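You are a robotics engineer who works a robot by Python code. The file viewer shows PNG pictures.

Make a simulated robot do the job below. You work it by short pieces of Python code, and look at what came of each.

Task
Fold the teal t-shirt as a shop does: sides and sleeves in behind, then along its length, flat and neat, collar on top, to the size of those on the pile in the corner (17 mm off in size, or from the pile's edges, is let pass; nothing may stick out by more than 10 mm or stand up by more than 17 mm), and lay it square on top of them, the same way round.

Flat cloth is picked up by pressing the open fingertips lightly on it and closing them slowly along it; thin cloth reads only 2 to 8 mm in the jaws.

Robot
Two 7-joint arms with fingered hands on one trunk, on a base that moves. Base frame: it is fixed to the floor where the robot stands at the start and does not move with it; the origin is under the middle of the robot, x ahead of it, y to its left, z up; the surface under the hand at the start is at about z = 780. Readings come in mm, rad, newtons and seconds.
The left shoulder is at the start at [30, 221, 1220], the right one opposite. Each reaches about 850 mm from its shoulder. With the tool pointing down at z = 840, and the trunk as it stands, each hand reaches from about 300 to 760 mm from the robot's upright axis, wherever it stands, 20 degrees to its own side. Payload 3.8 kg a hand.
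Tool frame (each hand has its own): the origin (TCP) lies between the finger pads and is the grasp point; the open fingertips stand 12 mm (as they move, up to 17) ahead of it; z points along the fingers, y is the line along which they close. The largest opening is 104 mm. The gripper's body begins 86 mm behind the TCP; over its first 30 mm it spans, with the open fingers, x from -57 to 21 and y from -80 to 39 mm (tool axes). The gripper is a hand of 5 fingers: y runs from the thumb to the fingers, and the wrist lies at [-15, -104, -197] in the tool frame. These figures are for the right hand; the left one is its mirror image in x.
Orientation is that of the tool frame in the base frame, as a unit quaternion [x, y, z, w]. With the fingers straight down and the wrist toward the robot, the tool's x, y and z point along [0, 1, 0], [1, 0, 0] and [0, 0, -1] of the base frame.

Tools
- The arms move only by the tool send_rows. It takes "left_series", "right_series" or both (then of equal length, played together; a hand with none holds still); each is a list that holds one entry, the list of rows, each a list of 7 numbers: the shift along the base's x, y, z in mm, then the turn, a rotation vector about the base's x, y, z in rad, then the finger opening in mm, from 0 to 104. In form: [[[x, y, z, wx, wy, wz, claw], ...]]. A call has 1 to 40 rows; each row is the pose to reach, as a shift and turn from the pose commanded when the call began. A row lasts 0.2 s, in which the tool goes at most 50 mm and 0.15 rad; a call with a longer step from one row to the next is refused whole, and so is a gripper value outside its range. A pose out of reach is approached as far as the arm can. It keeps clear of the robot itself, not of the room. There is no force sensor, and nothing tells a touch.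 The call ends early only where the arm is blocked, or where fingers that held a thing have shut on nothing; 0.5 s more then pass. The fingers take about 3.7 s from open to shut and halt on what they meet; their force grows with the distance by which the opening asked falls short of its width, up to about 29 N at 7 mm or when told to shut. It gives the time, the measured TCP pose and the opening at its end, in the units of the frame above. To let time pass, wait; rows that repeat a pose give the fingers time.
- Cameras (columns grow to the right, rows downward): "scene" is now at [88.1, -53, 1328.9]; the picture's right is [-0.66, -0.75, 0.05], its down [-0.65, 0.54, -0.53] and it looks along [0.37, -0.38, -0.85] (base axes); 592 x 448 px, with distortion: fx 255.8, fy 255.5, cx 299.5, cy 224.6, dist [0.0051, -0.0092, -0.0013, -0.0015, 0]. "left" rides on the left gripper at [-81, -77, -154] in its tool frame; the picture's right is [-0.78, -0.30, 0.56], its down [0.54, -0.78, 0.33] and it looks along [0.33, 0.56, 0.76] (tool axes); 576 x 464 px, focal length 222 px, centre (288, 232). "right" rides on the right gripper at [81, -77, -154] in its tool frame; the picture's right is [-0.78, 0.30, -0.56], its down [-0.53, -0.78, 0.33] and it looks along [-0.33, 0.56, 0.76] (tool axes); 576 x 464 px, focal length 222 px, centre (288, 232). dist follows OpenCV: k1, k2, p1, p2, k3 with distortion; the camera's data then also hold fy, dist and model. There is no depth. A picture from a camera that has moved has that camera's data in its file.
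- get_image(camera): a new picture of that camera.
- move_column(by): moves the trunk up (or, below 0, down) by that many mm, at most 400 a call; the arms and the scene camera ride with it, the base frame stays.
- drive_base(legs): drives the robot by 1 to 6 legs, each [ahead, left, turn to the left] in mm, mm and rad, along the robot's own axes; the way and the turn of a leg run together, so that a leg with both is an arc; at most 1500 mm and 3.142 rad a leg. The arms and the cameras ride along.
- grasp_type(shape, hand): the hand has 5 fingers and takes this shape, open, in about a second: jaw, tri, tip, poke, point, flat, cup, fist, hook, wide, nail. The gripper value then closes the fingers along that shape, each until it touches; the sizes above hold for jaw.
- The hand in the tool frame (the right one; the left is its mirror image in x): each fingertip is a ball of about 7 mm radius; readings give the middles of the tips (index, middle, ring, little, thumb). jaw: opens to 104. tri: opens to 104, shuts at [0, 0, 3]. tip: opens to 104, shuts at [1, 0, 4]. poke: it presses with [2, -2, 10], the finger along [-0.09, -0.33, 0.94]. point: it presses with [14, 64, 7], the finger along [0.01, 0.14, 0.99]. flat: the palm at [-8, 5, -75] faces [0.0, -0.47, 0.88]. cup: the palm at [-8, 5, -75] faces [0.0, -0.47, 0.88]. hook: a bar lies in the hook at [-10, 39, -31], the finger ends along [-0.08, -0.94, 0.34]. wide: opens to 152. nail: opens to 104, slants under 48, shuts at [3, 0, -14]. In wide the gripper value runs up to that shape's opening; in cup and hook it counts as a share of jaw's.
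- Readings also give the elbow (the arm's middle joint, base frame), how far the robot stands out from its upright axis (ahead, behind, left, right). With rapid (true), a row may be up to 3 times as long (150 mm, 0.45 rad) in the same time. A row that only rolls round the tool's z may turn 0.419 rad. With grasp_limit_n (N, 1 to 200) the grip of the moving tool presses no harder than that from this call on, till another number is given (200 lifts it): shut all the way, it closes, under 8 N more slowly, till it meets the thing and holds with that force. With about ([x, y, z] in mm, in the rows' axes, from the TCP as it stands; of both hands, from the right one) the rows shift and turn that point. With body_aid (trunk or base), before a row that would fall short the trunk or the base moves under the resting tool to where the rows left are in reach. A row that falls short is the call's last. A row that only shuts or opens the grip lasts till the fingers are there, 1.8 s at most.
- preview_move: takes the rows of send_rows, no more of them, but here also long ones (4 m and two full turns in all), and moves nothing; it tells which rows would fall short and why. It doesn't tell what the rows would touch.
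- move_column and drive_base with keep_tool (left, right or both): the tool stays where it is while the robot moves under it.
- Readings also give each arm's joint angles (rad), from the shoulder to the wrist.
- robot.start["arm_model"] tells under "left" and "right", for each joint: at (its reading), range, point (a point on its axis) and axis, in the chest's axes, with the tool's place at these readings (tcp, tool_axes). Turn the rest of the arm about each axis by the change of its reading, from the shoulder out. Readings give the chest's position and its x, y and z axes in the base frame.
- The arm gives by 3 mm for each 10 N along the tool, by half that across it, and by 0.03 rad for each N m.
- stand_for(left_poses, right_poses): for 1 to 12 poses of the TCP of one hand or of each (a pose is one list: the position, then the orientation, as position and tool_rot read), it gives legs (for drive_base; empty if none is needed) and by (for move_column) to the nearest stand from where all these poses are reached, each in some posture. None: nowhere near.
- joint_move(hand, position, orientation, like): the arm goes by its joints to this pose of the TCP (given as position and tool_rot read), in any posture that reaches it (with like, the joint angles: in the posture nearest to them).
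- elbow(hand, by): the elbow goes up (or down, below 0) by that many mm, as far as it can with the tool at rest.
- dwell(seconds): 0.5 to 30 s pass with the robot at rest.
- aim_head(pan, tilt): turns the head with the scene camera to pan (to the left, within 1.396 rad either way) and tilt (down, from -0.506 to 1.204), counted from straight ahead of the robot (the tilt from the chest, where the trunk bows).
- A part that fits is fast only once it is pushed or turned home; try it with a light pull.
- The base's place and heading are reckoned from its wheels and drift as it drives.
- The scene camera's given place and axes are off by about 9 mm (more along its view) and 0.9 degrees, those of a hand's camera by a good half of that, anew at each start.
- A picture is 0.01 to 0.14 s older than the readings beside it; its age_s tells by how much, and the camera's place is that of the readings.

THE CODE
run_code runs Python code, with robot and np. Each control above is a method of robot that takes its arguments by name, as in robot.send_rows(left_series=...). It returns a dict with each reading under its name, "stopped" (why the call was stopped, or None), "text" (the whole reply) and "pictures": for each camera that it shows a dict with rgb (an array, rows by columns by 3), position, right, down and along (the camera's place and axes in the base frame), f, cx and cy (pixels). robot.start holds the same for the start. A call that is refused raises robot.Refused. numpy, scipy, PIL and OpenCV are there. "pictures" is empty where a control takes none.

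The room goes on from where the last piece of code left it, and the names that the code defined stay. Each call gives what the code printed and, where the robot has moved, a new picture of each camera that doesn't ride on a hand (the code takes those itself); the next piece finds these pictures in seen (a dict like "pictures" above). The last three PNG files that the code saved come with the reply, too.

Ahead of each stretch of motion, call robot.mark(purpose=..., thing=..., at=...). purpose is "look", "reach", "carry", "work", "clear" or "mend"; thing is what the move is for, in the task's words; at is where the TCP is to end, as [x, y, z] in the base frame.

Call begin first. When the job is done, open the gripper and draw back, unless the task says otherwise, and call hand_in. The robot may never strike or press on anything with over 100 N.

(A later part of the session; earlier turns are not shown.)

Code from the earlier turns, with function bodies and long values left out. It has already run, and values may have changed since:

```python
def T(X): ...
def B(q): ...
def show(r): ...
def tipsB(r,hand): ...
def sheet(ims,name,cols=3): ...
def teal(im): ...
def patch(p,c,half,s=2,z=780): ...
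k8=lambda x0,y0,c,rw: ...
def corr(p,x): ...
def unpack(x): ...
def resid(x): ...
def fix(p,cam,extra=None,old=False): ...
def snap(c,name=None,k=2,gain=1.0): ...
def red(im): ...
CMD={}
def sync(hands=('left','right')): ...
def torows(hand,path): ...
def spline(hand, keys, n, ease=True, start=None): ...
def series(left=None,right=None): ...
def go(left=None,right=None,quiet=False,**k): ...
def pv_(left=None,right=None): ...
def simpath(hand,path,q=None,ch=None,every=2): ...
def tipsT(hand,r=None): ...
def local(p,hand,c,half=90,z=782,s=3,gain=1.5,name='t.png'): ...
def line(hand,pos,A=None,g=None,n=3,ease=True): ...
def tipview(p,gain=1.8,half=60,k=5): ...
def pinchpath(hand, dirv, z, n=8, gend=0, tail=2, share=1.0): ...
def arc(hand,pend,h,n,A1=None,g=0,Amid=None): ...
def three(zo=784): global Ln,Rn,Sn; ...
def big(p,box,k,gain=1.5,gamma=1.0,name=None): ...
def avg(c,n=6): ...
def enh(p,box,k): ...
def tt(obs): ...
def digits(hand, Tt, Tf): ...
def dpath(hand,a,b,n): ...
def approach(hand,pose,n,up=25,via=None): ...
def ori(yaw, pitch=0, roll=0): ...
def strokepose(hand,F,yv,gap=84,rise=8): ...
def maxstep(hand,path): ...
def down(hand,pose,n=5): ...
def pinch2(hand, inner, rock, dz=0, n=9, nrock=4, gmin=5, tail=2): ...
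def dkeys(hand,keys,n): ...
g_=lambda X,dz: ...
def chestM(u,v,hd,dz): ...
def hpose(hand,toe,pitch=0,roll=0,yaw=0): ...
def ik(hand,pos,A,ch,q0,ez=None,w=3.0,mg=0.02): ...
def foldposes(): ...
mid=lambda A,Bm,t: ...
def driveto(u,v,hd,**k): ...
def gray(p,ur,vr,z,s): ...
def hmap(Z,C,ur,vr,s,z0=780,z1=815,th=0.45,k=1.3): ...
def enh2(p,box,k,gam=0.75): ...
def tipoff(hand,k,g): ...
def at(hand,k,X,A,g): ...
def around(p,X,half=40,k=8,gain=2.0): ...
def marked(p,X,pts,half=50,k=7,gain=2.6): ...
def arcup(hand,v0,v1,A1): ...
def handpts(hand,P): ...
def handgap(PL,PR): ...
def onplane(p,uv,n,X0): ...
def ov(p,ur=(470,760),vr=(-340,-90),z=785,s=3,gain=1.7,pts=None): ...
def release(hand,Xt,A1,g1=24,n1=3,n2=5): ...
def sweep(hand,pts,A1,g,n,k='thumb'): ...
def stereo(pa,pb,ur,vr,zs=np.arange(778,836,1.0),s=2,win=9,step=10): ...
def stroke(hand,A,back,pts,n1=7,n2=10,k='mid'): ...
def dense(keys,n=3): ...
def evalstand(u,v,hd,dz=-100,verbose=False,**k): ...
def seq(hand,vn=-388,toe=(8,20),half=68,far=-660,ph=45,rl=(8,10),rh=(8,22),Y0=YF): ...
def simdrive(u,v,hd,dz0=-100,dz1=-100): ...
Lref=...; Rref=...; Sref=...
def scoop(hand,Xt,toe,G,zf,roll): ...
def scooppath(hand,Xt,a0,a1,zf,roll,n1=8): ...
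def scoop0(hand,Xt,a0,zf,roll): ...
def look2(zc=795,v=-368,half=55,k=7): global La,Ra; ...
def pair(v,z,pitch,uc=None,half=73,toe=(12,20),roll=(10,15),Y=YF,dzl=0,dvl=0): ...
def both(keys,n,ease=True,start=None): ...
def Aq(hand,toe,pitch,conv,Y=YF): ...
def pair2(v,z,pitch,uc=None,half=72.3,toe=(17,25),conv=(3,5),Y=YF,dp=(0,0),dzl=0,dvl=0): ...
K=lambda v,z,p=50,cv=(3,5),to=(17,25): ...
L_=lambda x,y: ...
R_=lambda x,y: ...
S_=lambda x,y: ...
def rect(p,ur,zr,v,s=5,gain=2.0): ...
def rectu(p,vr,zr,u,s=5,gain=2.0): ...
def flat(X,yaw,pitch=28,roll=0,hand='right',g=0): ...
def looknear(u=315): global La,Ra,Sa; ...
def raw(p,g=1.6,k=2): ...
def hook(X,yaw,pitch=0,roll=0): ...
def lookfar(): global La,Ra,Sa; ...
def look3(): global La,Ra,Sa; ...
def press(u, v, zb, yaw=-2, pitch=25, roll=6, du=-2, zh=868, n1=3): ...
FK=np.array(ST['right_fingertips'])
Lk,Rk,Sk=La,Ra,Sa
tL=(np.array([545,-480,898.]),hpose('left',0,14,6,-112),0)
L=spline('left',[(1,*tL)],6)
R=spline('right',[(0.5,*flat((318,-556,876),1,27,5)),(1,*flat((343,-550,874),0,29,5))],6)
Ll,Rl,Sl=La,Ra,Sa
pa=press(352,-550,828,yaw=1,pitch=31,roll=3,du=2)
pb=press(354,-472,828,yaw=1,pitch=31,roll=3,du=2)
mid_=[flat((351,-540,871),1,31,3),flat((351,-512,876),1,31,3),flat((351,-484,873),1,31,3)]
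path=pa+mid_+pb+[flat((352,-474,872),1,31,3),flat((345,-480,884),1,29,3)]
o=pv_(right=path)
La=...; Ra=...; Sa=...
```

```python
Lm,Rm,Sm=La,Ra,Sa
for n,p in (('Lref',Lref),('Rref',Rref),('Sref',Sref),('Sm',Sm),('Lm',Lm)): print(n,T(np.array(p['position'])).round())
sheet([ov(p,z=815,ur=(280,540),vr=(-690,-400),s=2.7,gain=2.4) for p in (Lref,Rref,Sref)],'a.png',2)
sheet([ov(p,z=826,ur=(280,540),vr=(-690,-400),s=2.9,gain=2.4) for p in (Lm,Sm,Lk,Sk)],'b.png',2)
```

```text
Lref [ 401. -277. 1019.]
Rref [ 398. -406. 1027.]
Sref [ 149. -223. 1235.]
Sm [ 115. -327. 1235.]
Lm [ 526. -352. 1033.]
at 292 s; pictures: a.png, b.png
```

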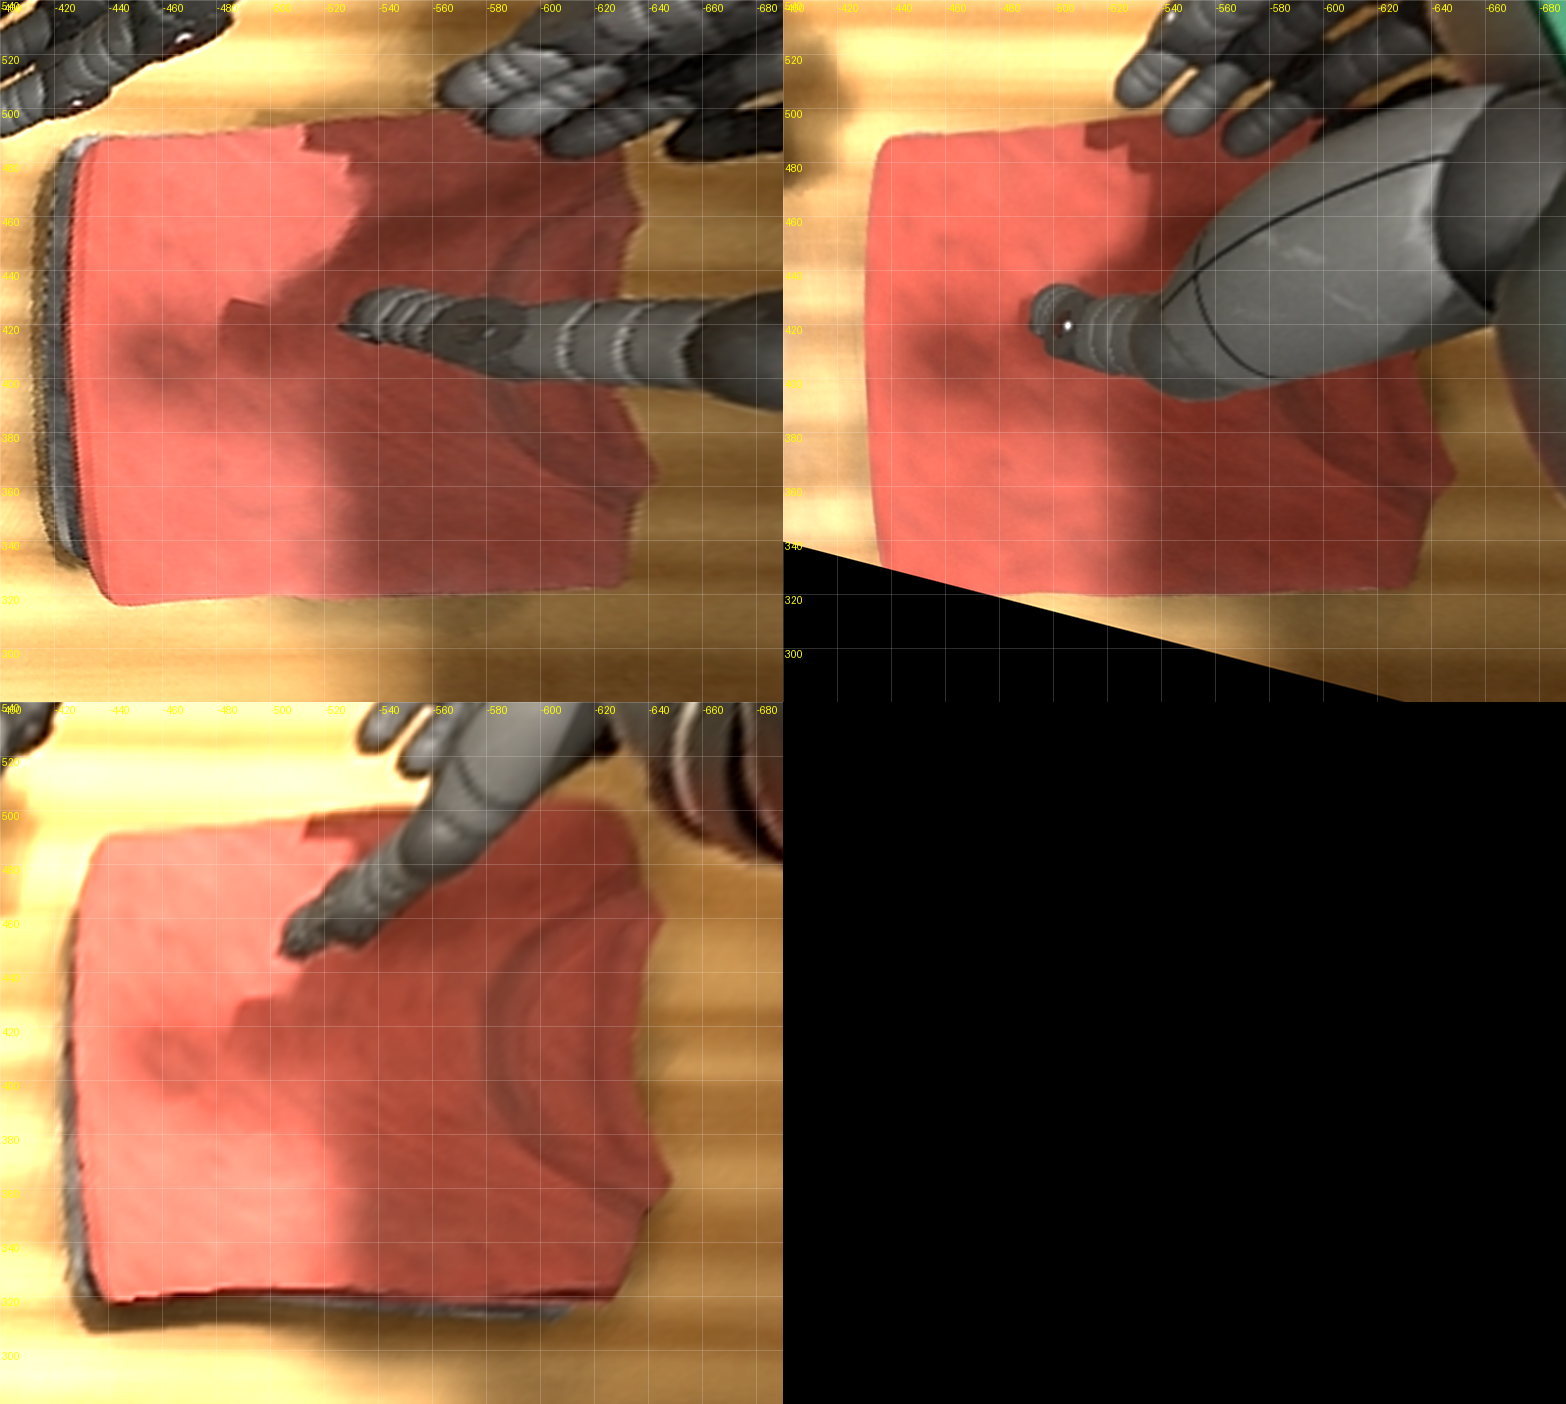

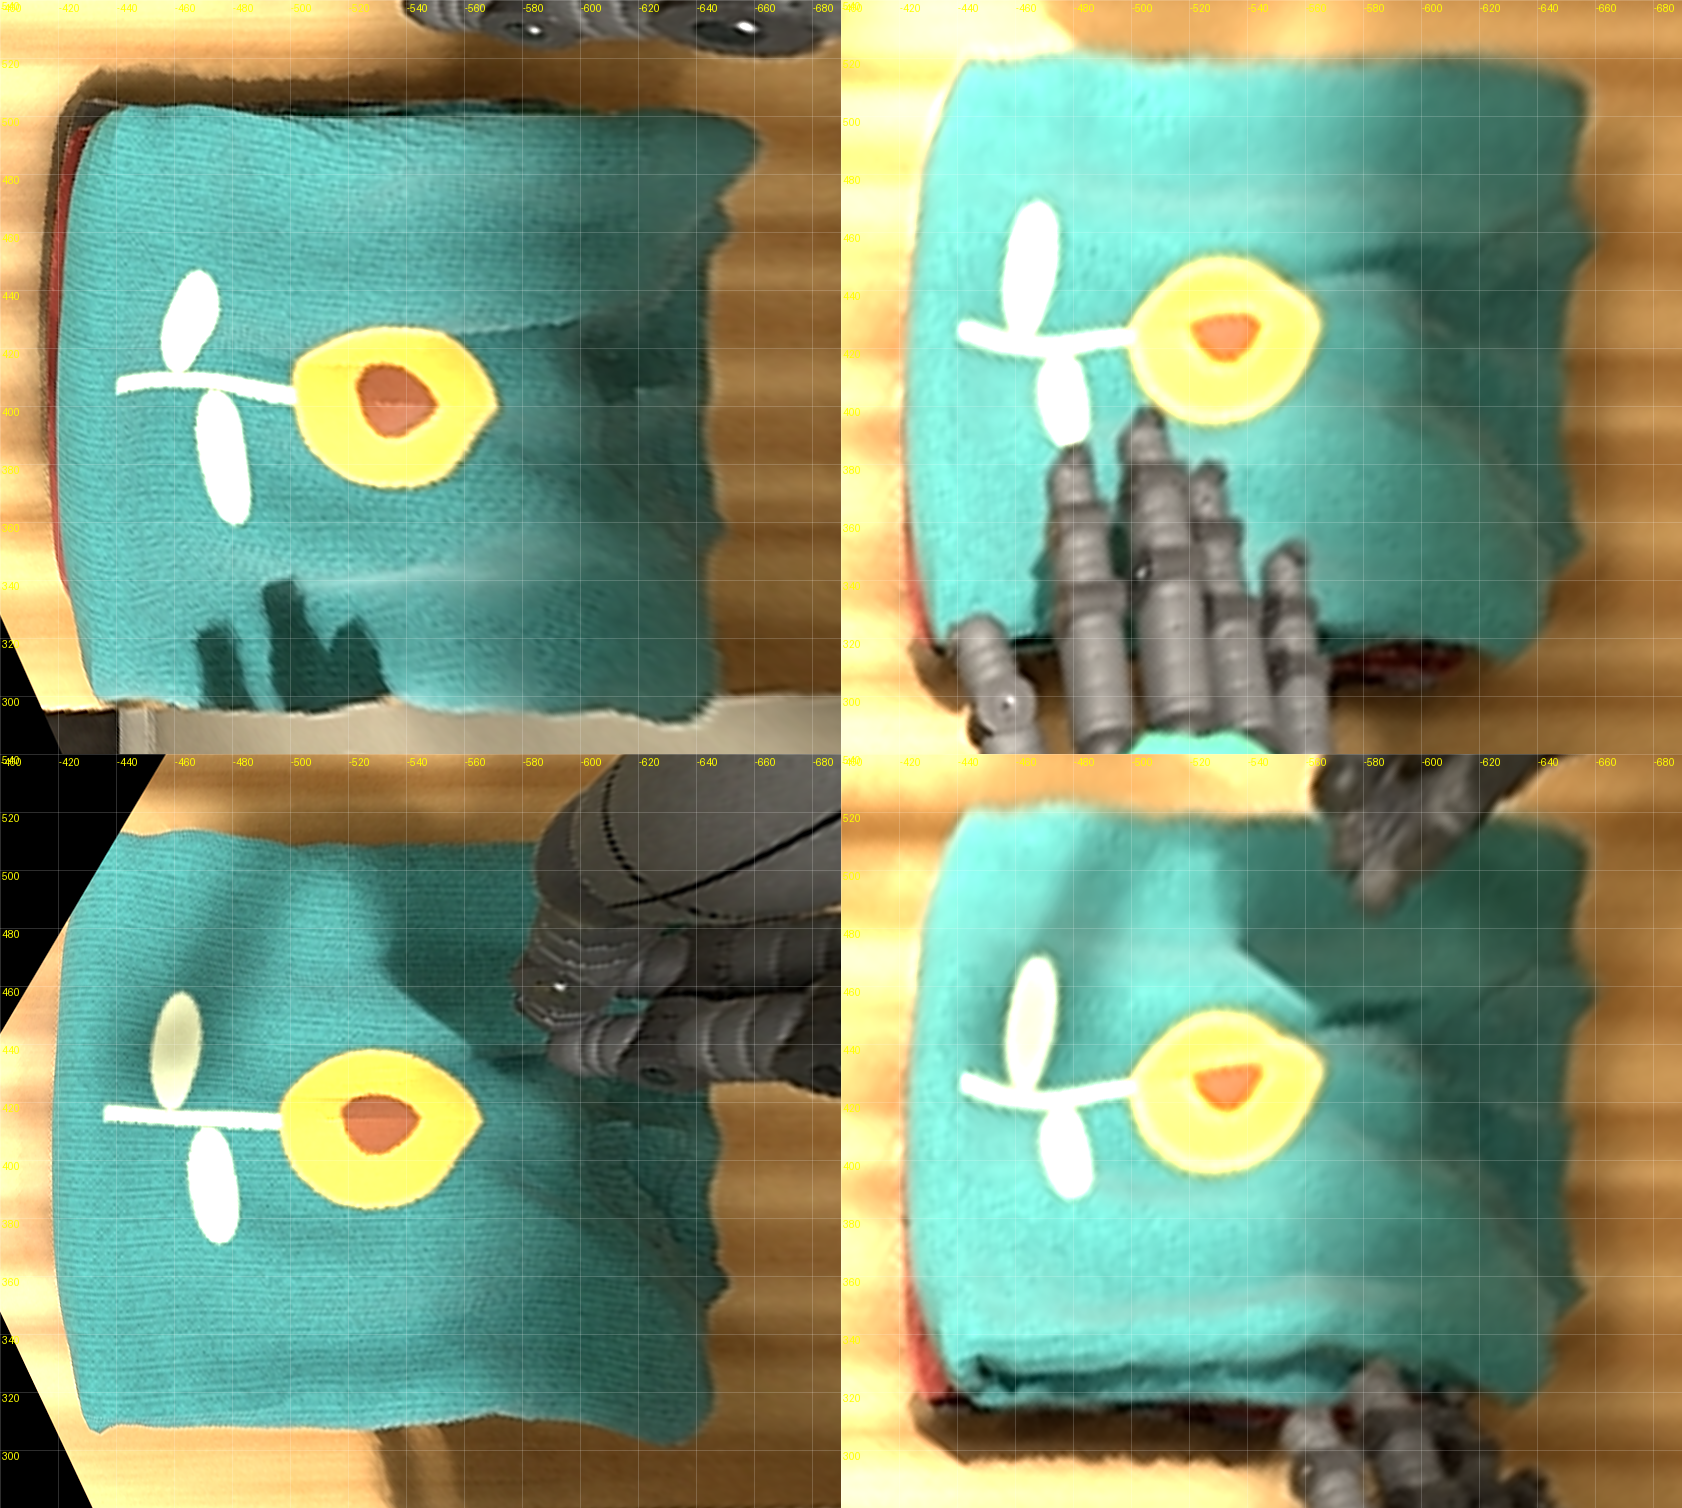

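```python
tR=flat((346,-480,835),1,30,2); hR=flat((346,-480,862),1,30,2)
AL=hpose('left',0,10,4,-108)
tL=at('left','mid',(474,-470,836),AL,0); hL=at('left','mid',(476,-470,868),AL,0)
R=spline('right',[(0.55,*hR),(1,*tR)],8); L=spline('left',[(0.55,*hL),(1,*tL)],8)
print(maxstep('right',R),maxstep('left',L),[round(handgap(a,b)) for a,b in zip(L,R)]); o=pv_(left=L,right=R)
if 'every row is in reach' in o['text']:
    robot.mark(purpose='mend',thing='length fold of the teal t-shirt',at=B(tL[0]).tolist())
    r=go(left=L,right=R); print(tipsT('right').round(1)); print(tipsT('left').round(1))
    def lookW(S0=None):
        global Ra,La,Sa
        Ra=avg('right',8); La=avg('left',8); Sa=avg('scene',10)
        sheet([rectu(Ra,(-690,-390),(770,885),318,5,3.0)],'a.png',1)
        sheet([ov(La,z=826,ur=(280,540),vr=(-690,-390),s=2.8,gain=2.4),ov(Sa,z=826,ur=(280,540),vr=(-690,-390),s=2.8,gain=2.4)],'b.png',2); raw(La).save('c.png')
    lookW(); print(T(np.array(Ra['position'])),T(np.array(La['position'])))
```

```text
(np.float64(8.3), 0.007) (np.float64(21.9), 0.031) [248, 227, 207, 195, 193, 192, 191, 191]
every row is in reach
left fingertips at the last pose, as now bent (base frame): [[278.0, -595.0, 837.0], [294.0, -605.0, 837.0], [307.0, -616.0, 839.0], [319.0, -626.0, 850.0], [290.0, -593.0, 838.0]]
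right fingertips at the last pose, as now bent (base frame): [[159.0, -544.0, 837.0], [162.0, -569.0, 835.0], [145.0, -585.0, 829.0], [115.0, -598.0, 829.0], [124.0, -503.0, 836.0]]
t 294.1 stopped None base [-86.2, -198.6, -1.011] chest [-76.0, -217.5, 1120.7]
  left [ 473.6 -461.   839.9] y [-0.31 -0.93  0.18] z [-0.12 -0.15 -0.98] open 0.0 elbow [ 438.  -28. 1004.] q [ 1.13  0.87 -1.03  1.65  1.74 -0.99 -0.7 ]
  right [ 263.6 -468.6  765.9] y [0.87 0.02 0.5 ] z [ 0.5   0.05 -0.86] open 0.0 elbow [-247. -560.  895.] q [-0.08  0.78 -0.62  2.34  0.04 -0.48  0.44]
    left err [-0.6  0.9  1.1] [-0.2  0.2 -0.2] tips [-6.1, 5.3, 3.9] [10.9, 3.2, 4.1] [0.8, 0.2, 0.4] open 0.0
    right err [-0.9  0.6  1. ] [ 0.  -0.1  0.3] tips [11.4, 97.4, -25.9] [-11.2, 105.6, -19.4] [40.2, 56.9, -47.5] open 0.0
[[ 334.4 -456.6  837.5]
 [ 345.7 -478.7  835.3]
 [ 338.  -500.6  832.8]
 [ 311.8 -523.6  829.1]
 [ 287.4 -429.6  836.7]]
[[ 465.8 -464.6  837.4]
 [ 482.4 -468.1  835.7]
 [ 499.9 -470.1  838.2]
 [ 515.2 -475.   849.2]
 [ 474.3 -461.5  839.5]]
[ 117.63619536 -394.69031925  860.16531149] [ 440.07651134 -342.74214964  978.64273499]
at 295 s; pictures: scene, a.png, b.png, c.png
```

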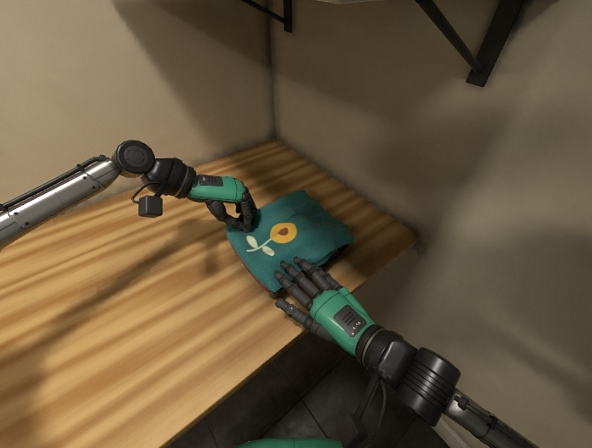

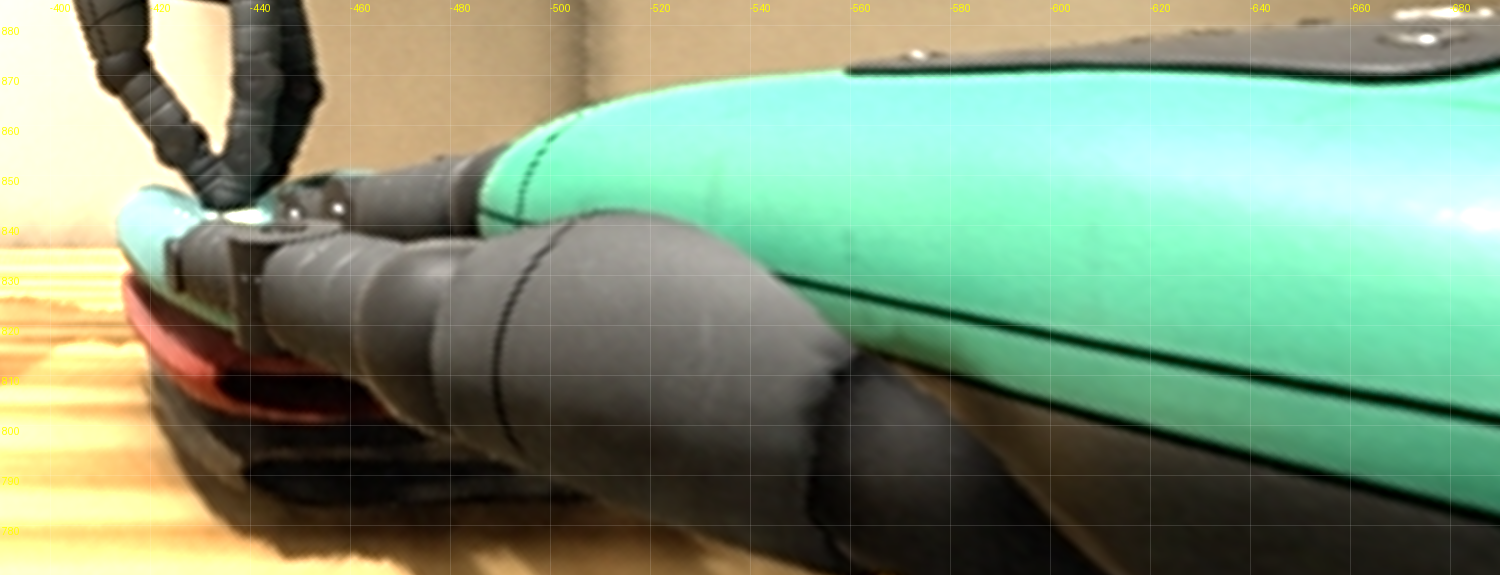

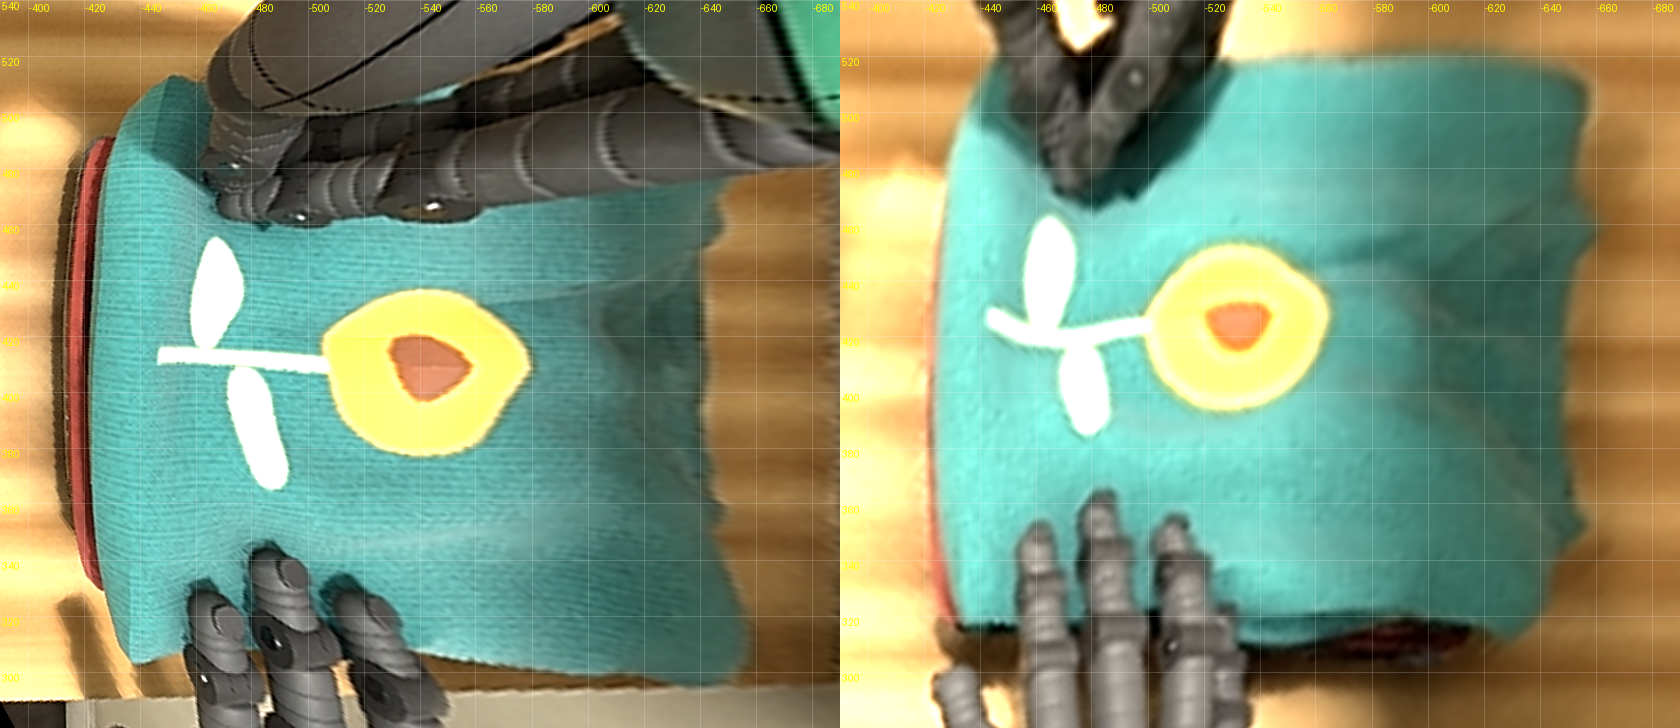

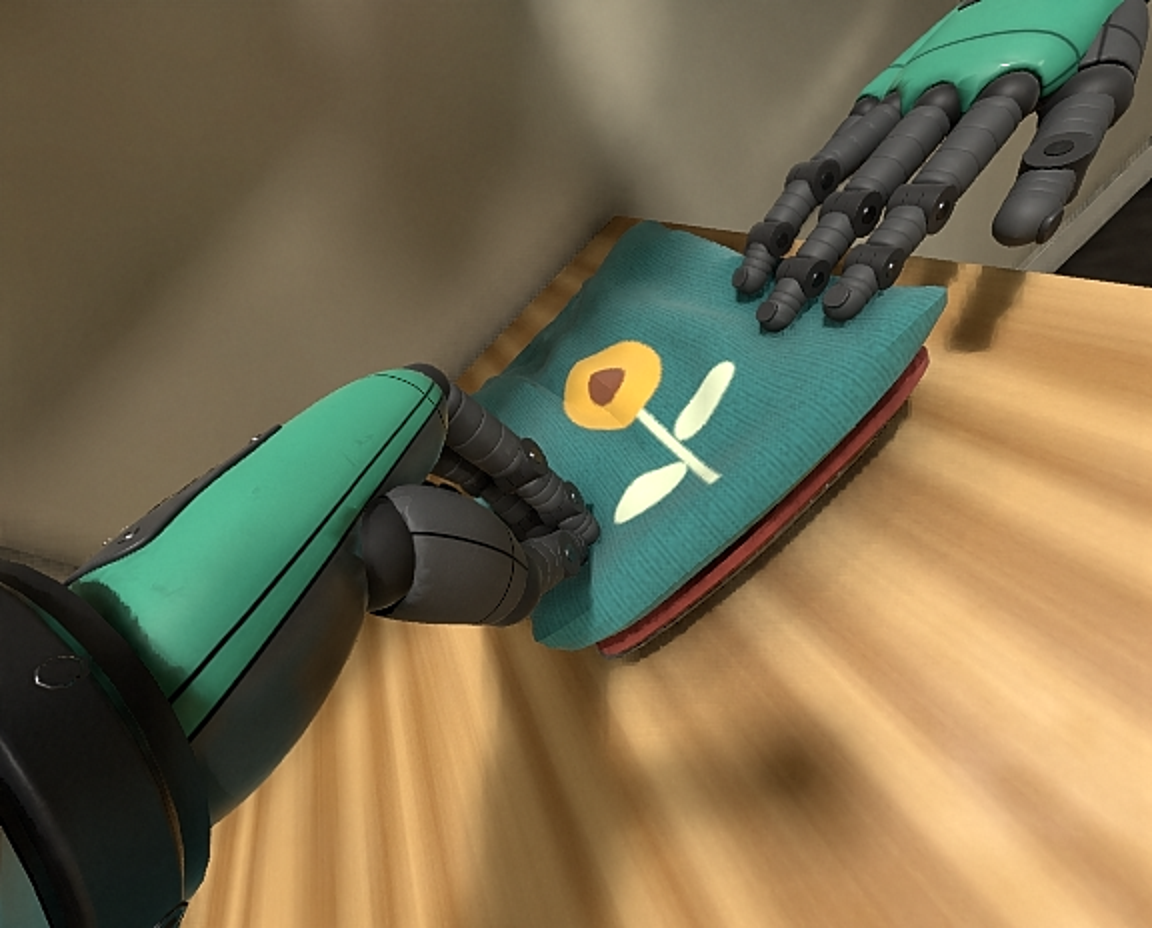

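```python
Ln,Rn,Sn=La,Ra,Sa
pl,Al,_=CMD['left']; pr,Ar,_=CMD['right']
robot.mark(purpose='mend',thing='length fold of the teal t-shirt',at=B(pl+[0,10,0]).tolist())
r=go(left=line('left',pl+[0,10,0],n=4),right=line('right',pr+[0,10,0],n=4))
def lookW2(S0,L0):
    global Ra,La,Sa
    Ra=avg('right',8); La=avg('left',8); Sa=avg('scene',10)
    sheet([rectu(Ra,(-690,-390),(770,885),318,5,3.0)],'a.png',1)
    sheet([ov(p,z=826,ur=(280,540),vr=(-690,-390),s=2.8,gain=2.4) for p in (S0,Sa,L0,La)],'b.png',2); raw(La).save('c.png')
lookW2(Sn,Ln)
```

```text
t 295.9 stopped None base [-86.2, -198.6, -1.011] chest [-76.0, -217.7, 1120.6]
  left [ 473.7 -451.5  839.8] y [-0.31 -0.93  0.18] z [-0.12 -0.15 -0.98] open 0.0 elbow [ 436.  -18. 1006.] q [ 1.11  0.9  -1.02  1.67  1.75 -0.99 -0.71]
  right [ 264.1 -459.6  765.4] y [0.87 0.02 0.5 ] z [ 0.5   0.04 -0.87] open 0.0 elbow [-247. -553.  890.] q [-0.09  0.75 -0.63  2.35  0.01 -0.5   0.44]
    left err [-0.6  0.4  1. ] [-0.2  0.2 -0.2] tips [-5.8, 6.3, 4.1] [11.0, 4.2, 4.1] [0.9, 1.3, 1.4] open 0.0
    right err [-0.4 -0.4  0.5] [-0.  -0.   0.1] tips [11.4, 97.4, -25.9] [-11.2, 105.6, -19.4] [40.2, 56.9, -47.5] open 0.0
at 296 s; pictures: scene, a.png, b.png, c.png
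```

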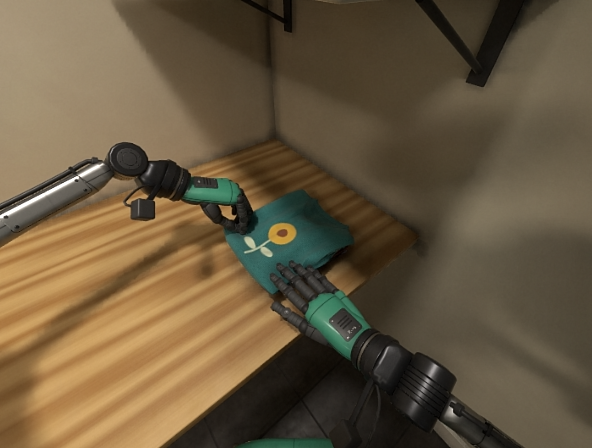

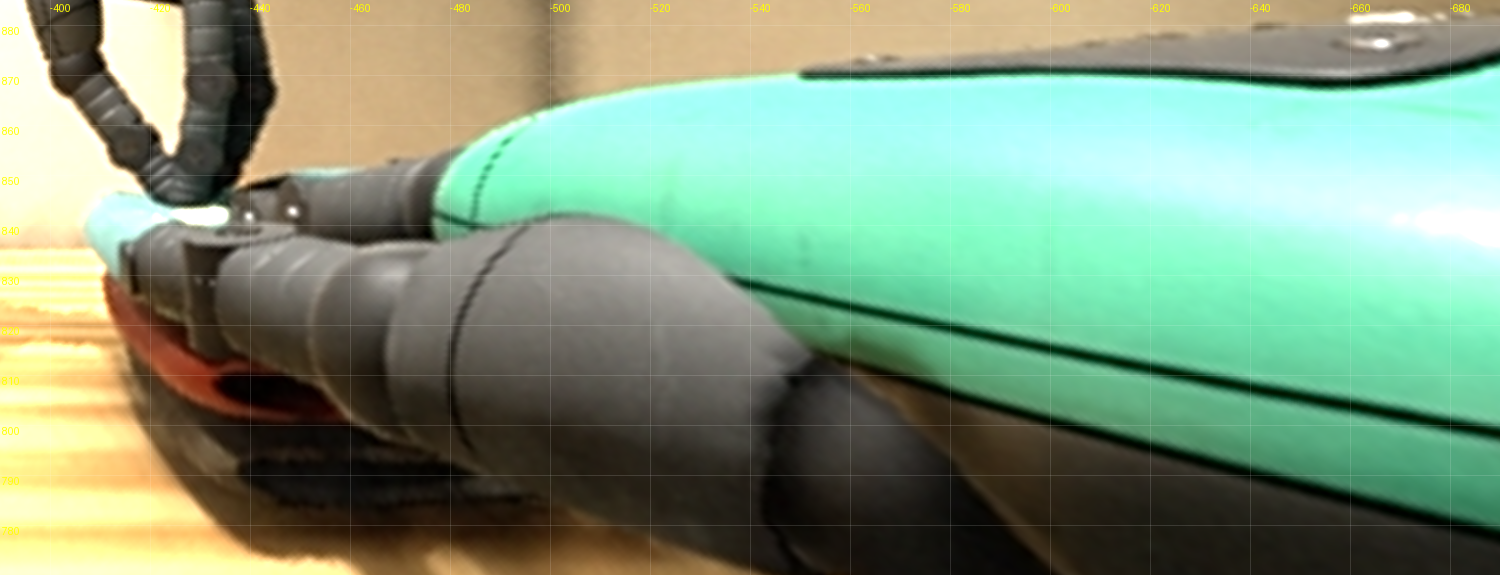

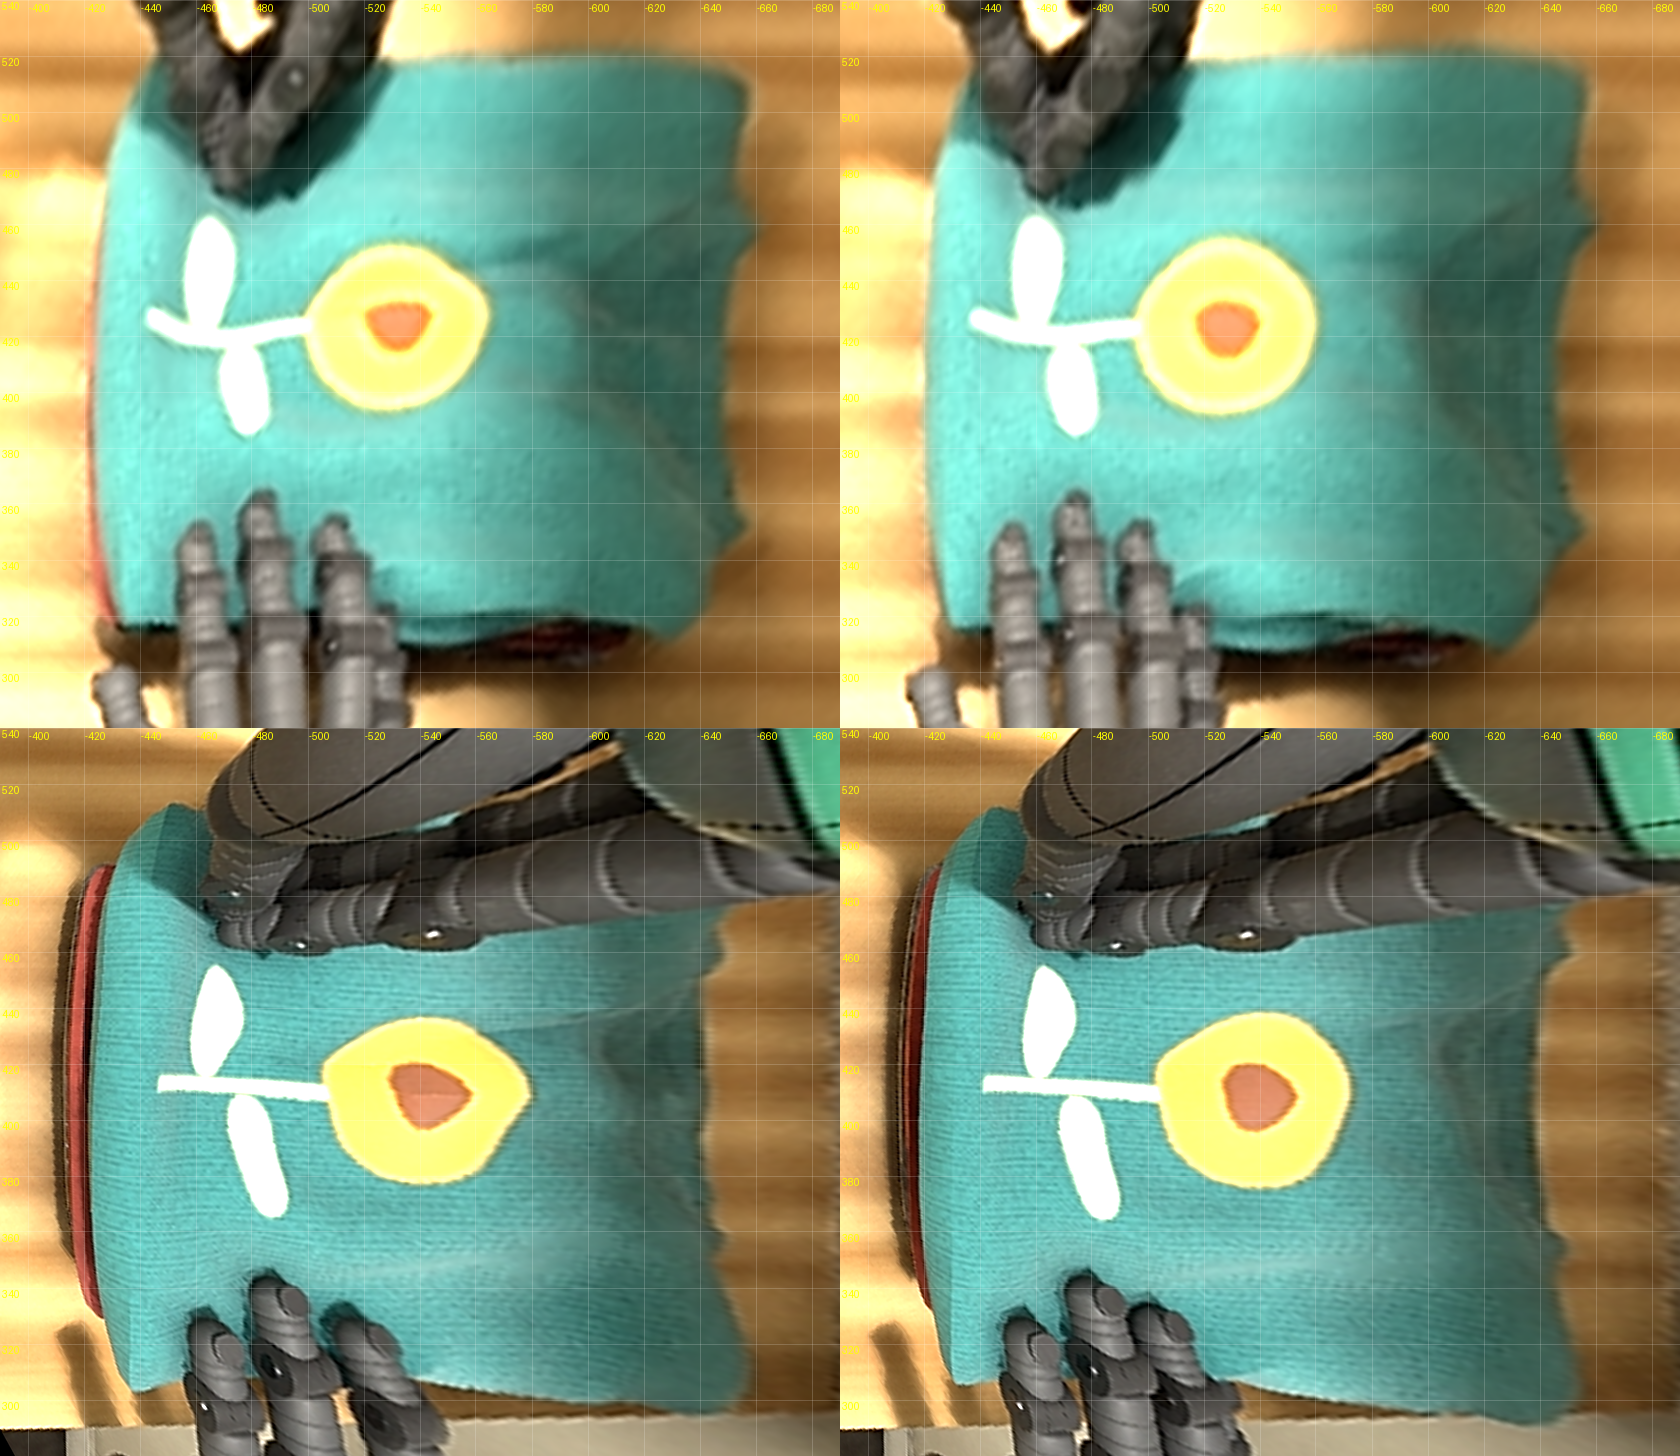

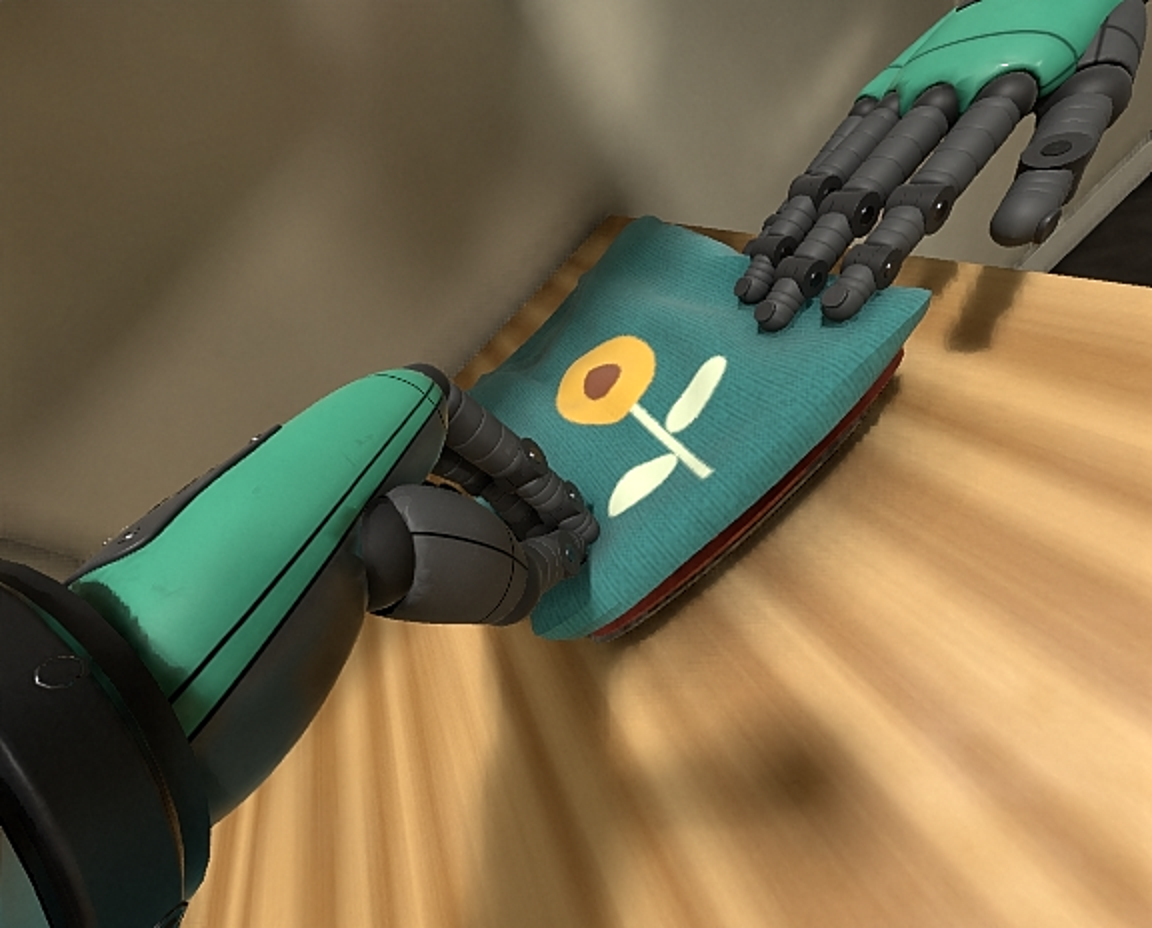

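```python
Lo,Ro,So=La,Ra,Sa
pl,Al,_=CMD['left']; pr,Ar,_=CMD['right']
robot.mark(purpose='mend',thing='length fold of the teal t-shirt',at=B(pl+[0,9,0]).tolist())
r=go(left=line('left',pl+[-1,9,0],n=4),right=line('right',pr+[1.5,9,0],n=4))
lookW2(So,Lo)
```

```text
t 297.2 stopped None base [-86.2, -198.6, -1.011] chest [-76.0, -217.7, 1120.7]
  left [ 472.3 -441.8  839.5] y [-0.31 -0.93  0.18] z [-0.12 -0.15 -0.98] open 0.0 elbow [ 434.   -9. 1007.] q [ 1.09  0.93 -1.01  1.7   1.76 -0.99 -0.71]
  right [ 265.7 -450.6  765.2] y [0.87 0.02 0.5 ] z [ 0.5   0.04 -0.87] open 0.0 elbow [-244. -545.  885.] q [-0.1   0.72 -0.65  2.35 -0.01 -0.52  0.43]
    left err [-1.   1.1  0.7] [-0.2  0.2 -0.2] tips [-5.8, 6.3, 4.1] [11.0, 4.2, 4.1] [0.9, 1.3, 1.4] open 0.0
    right err [-0.2 -0.4  0.3] [-0.1 -0.   0.2] tips [11.4, 97.4, -25.9] [-11.2, 105.6, -19.4] [40.2, 56.9, -47.5] open 0.0
at 297 s; pictures: scene, a.png, b.png, c.png
```

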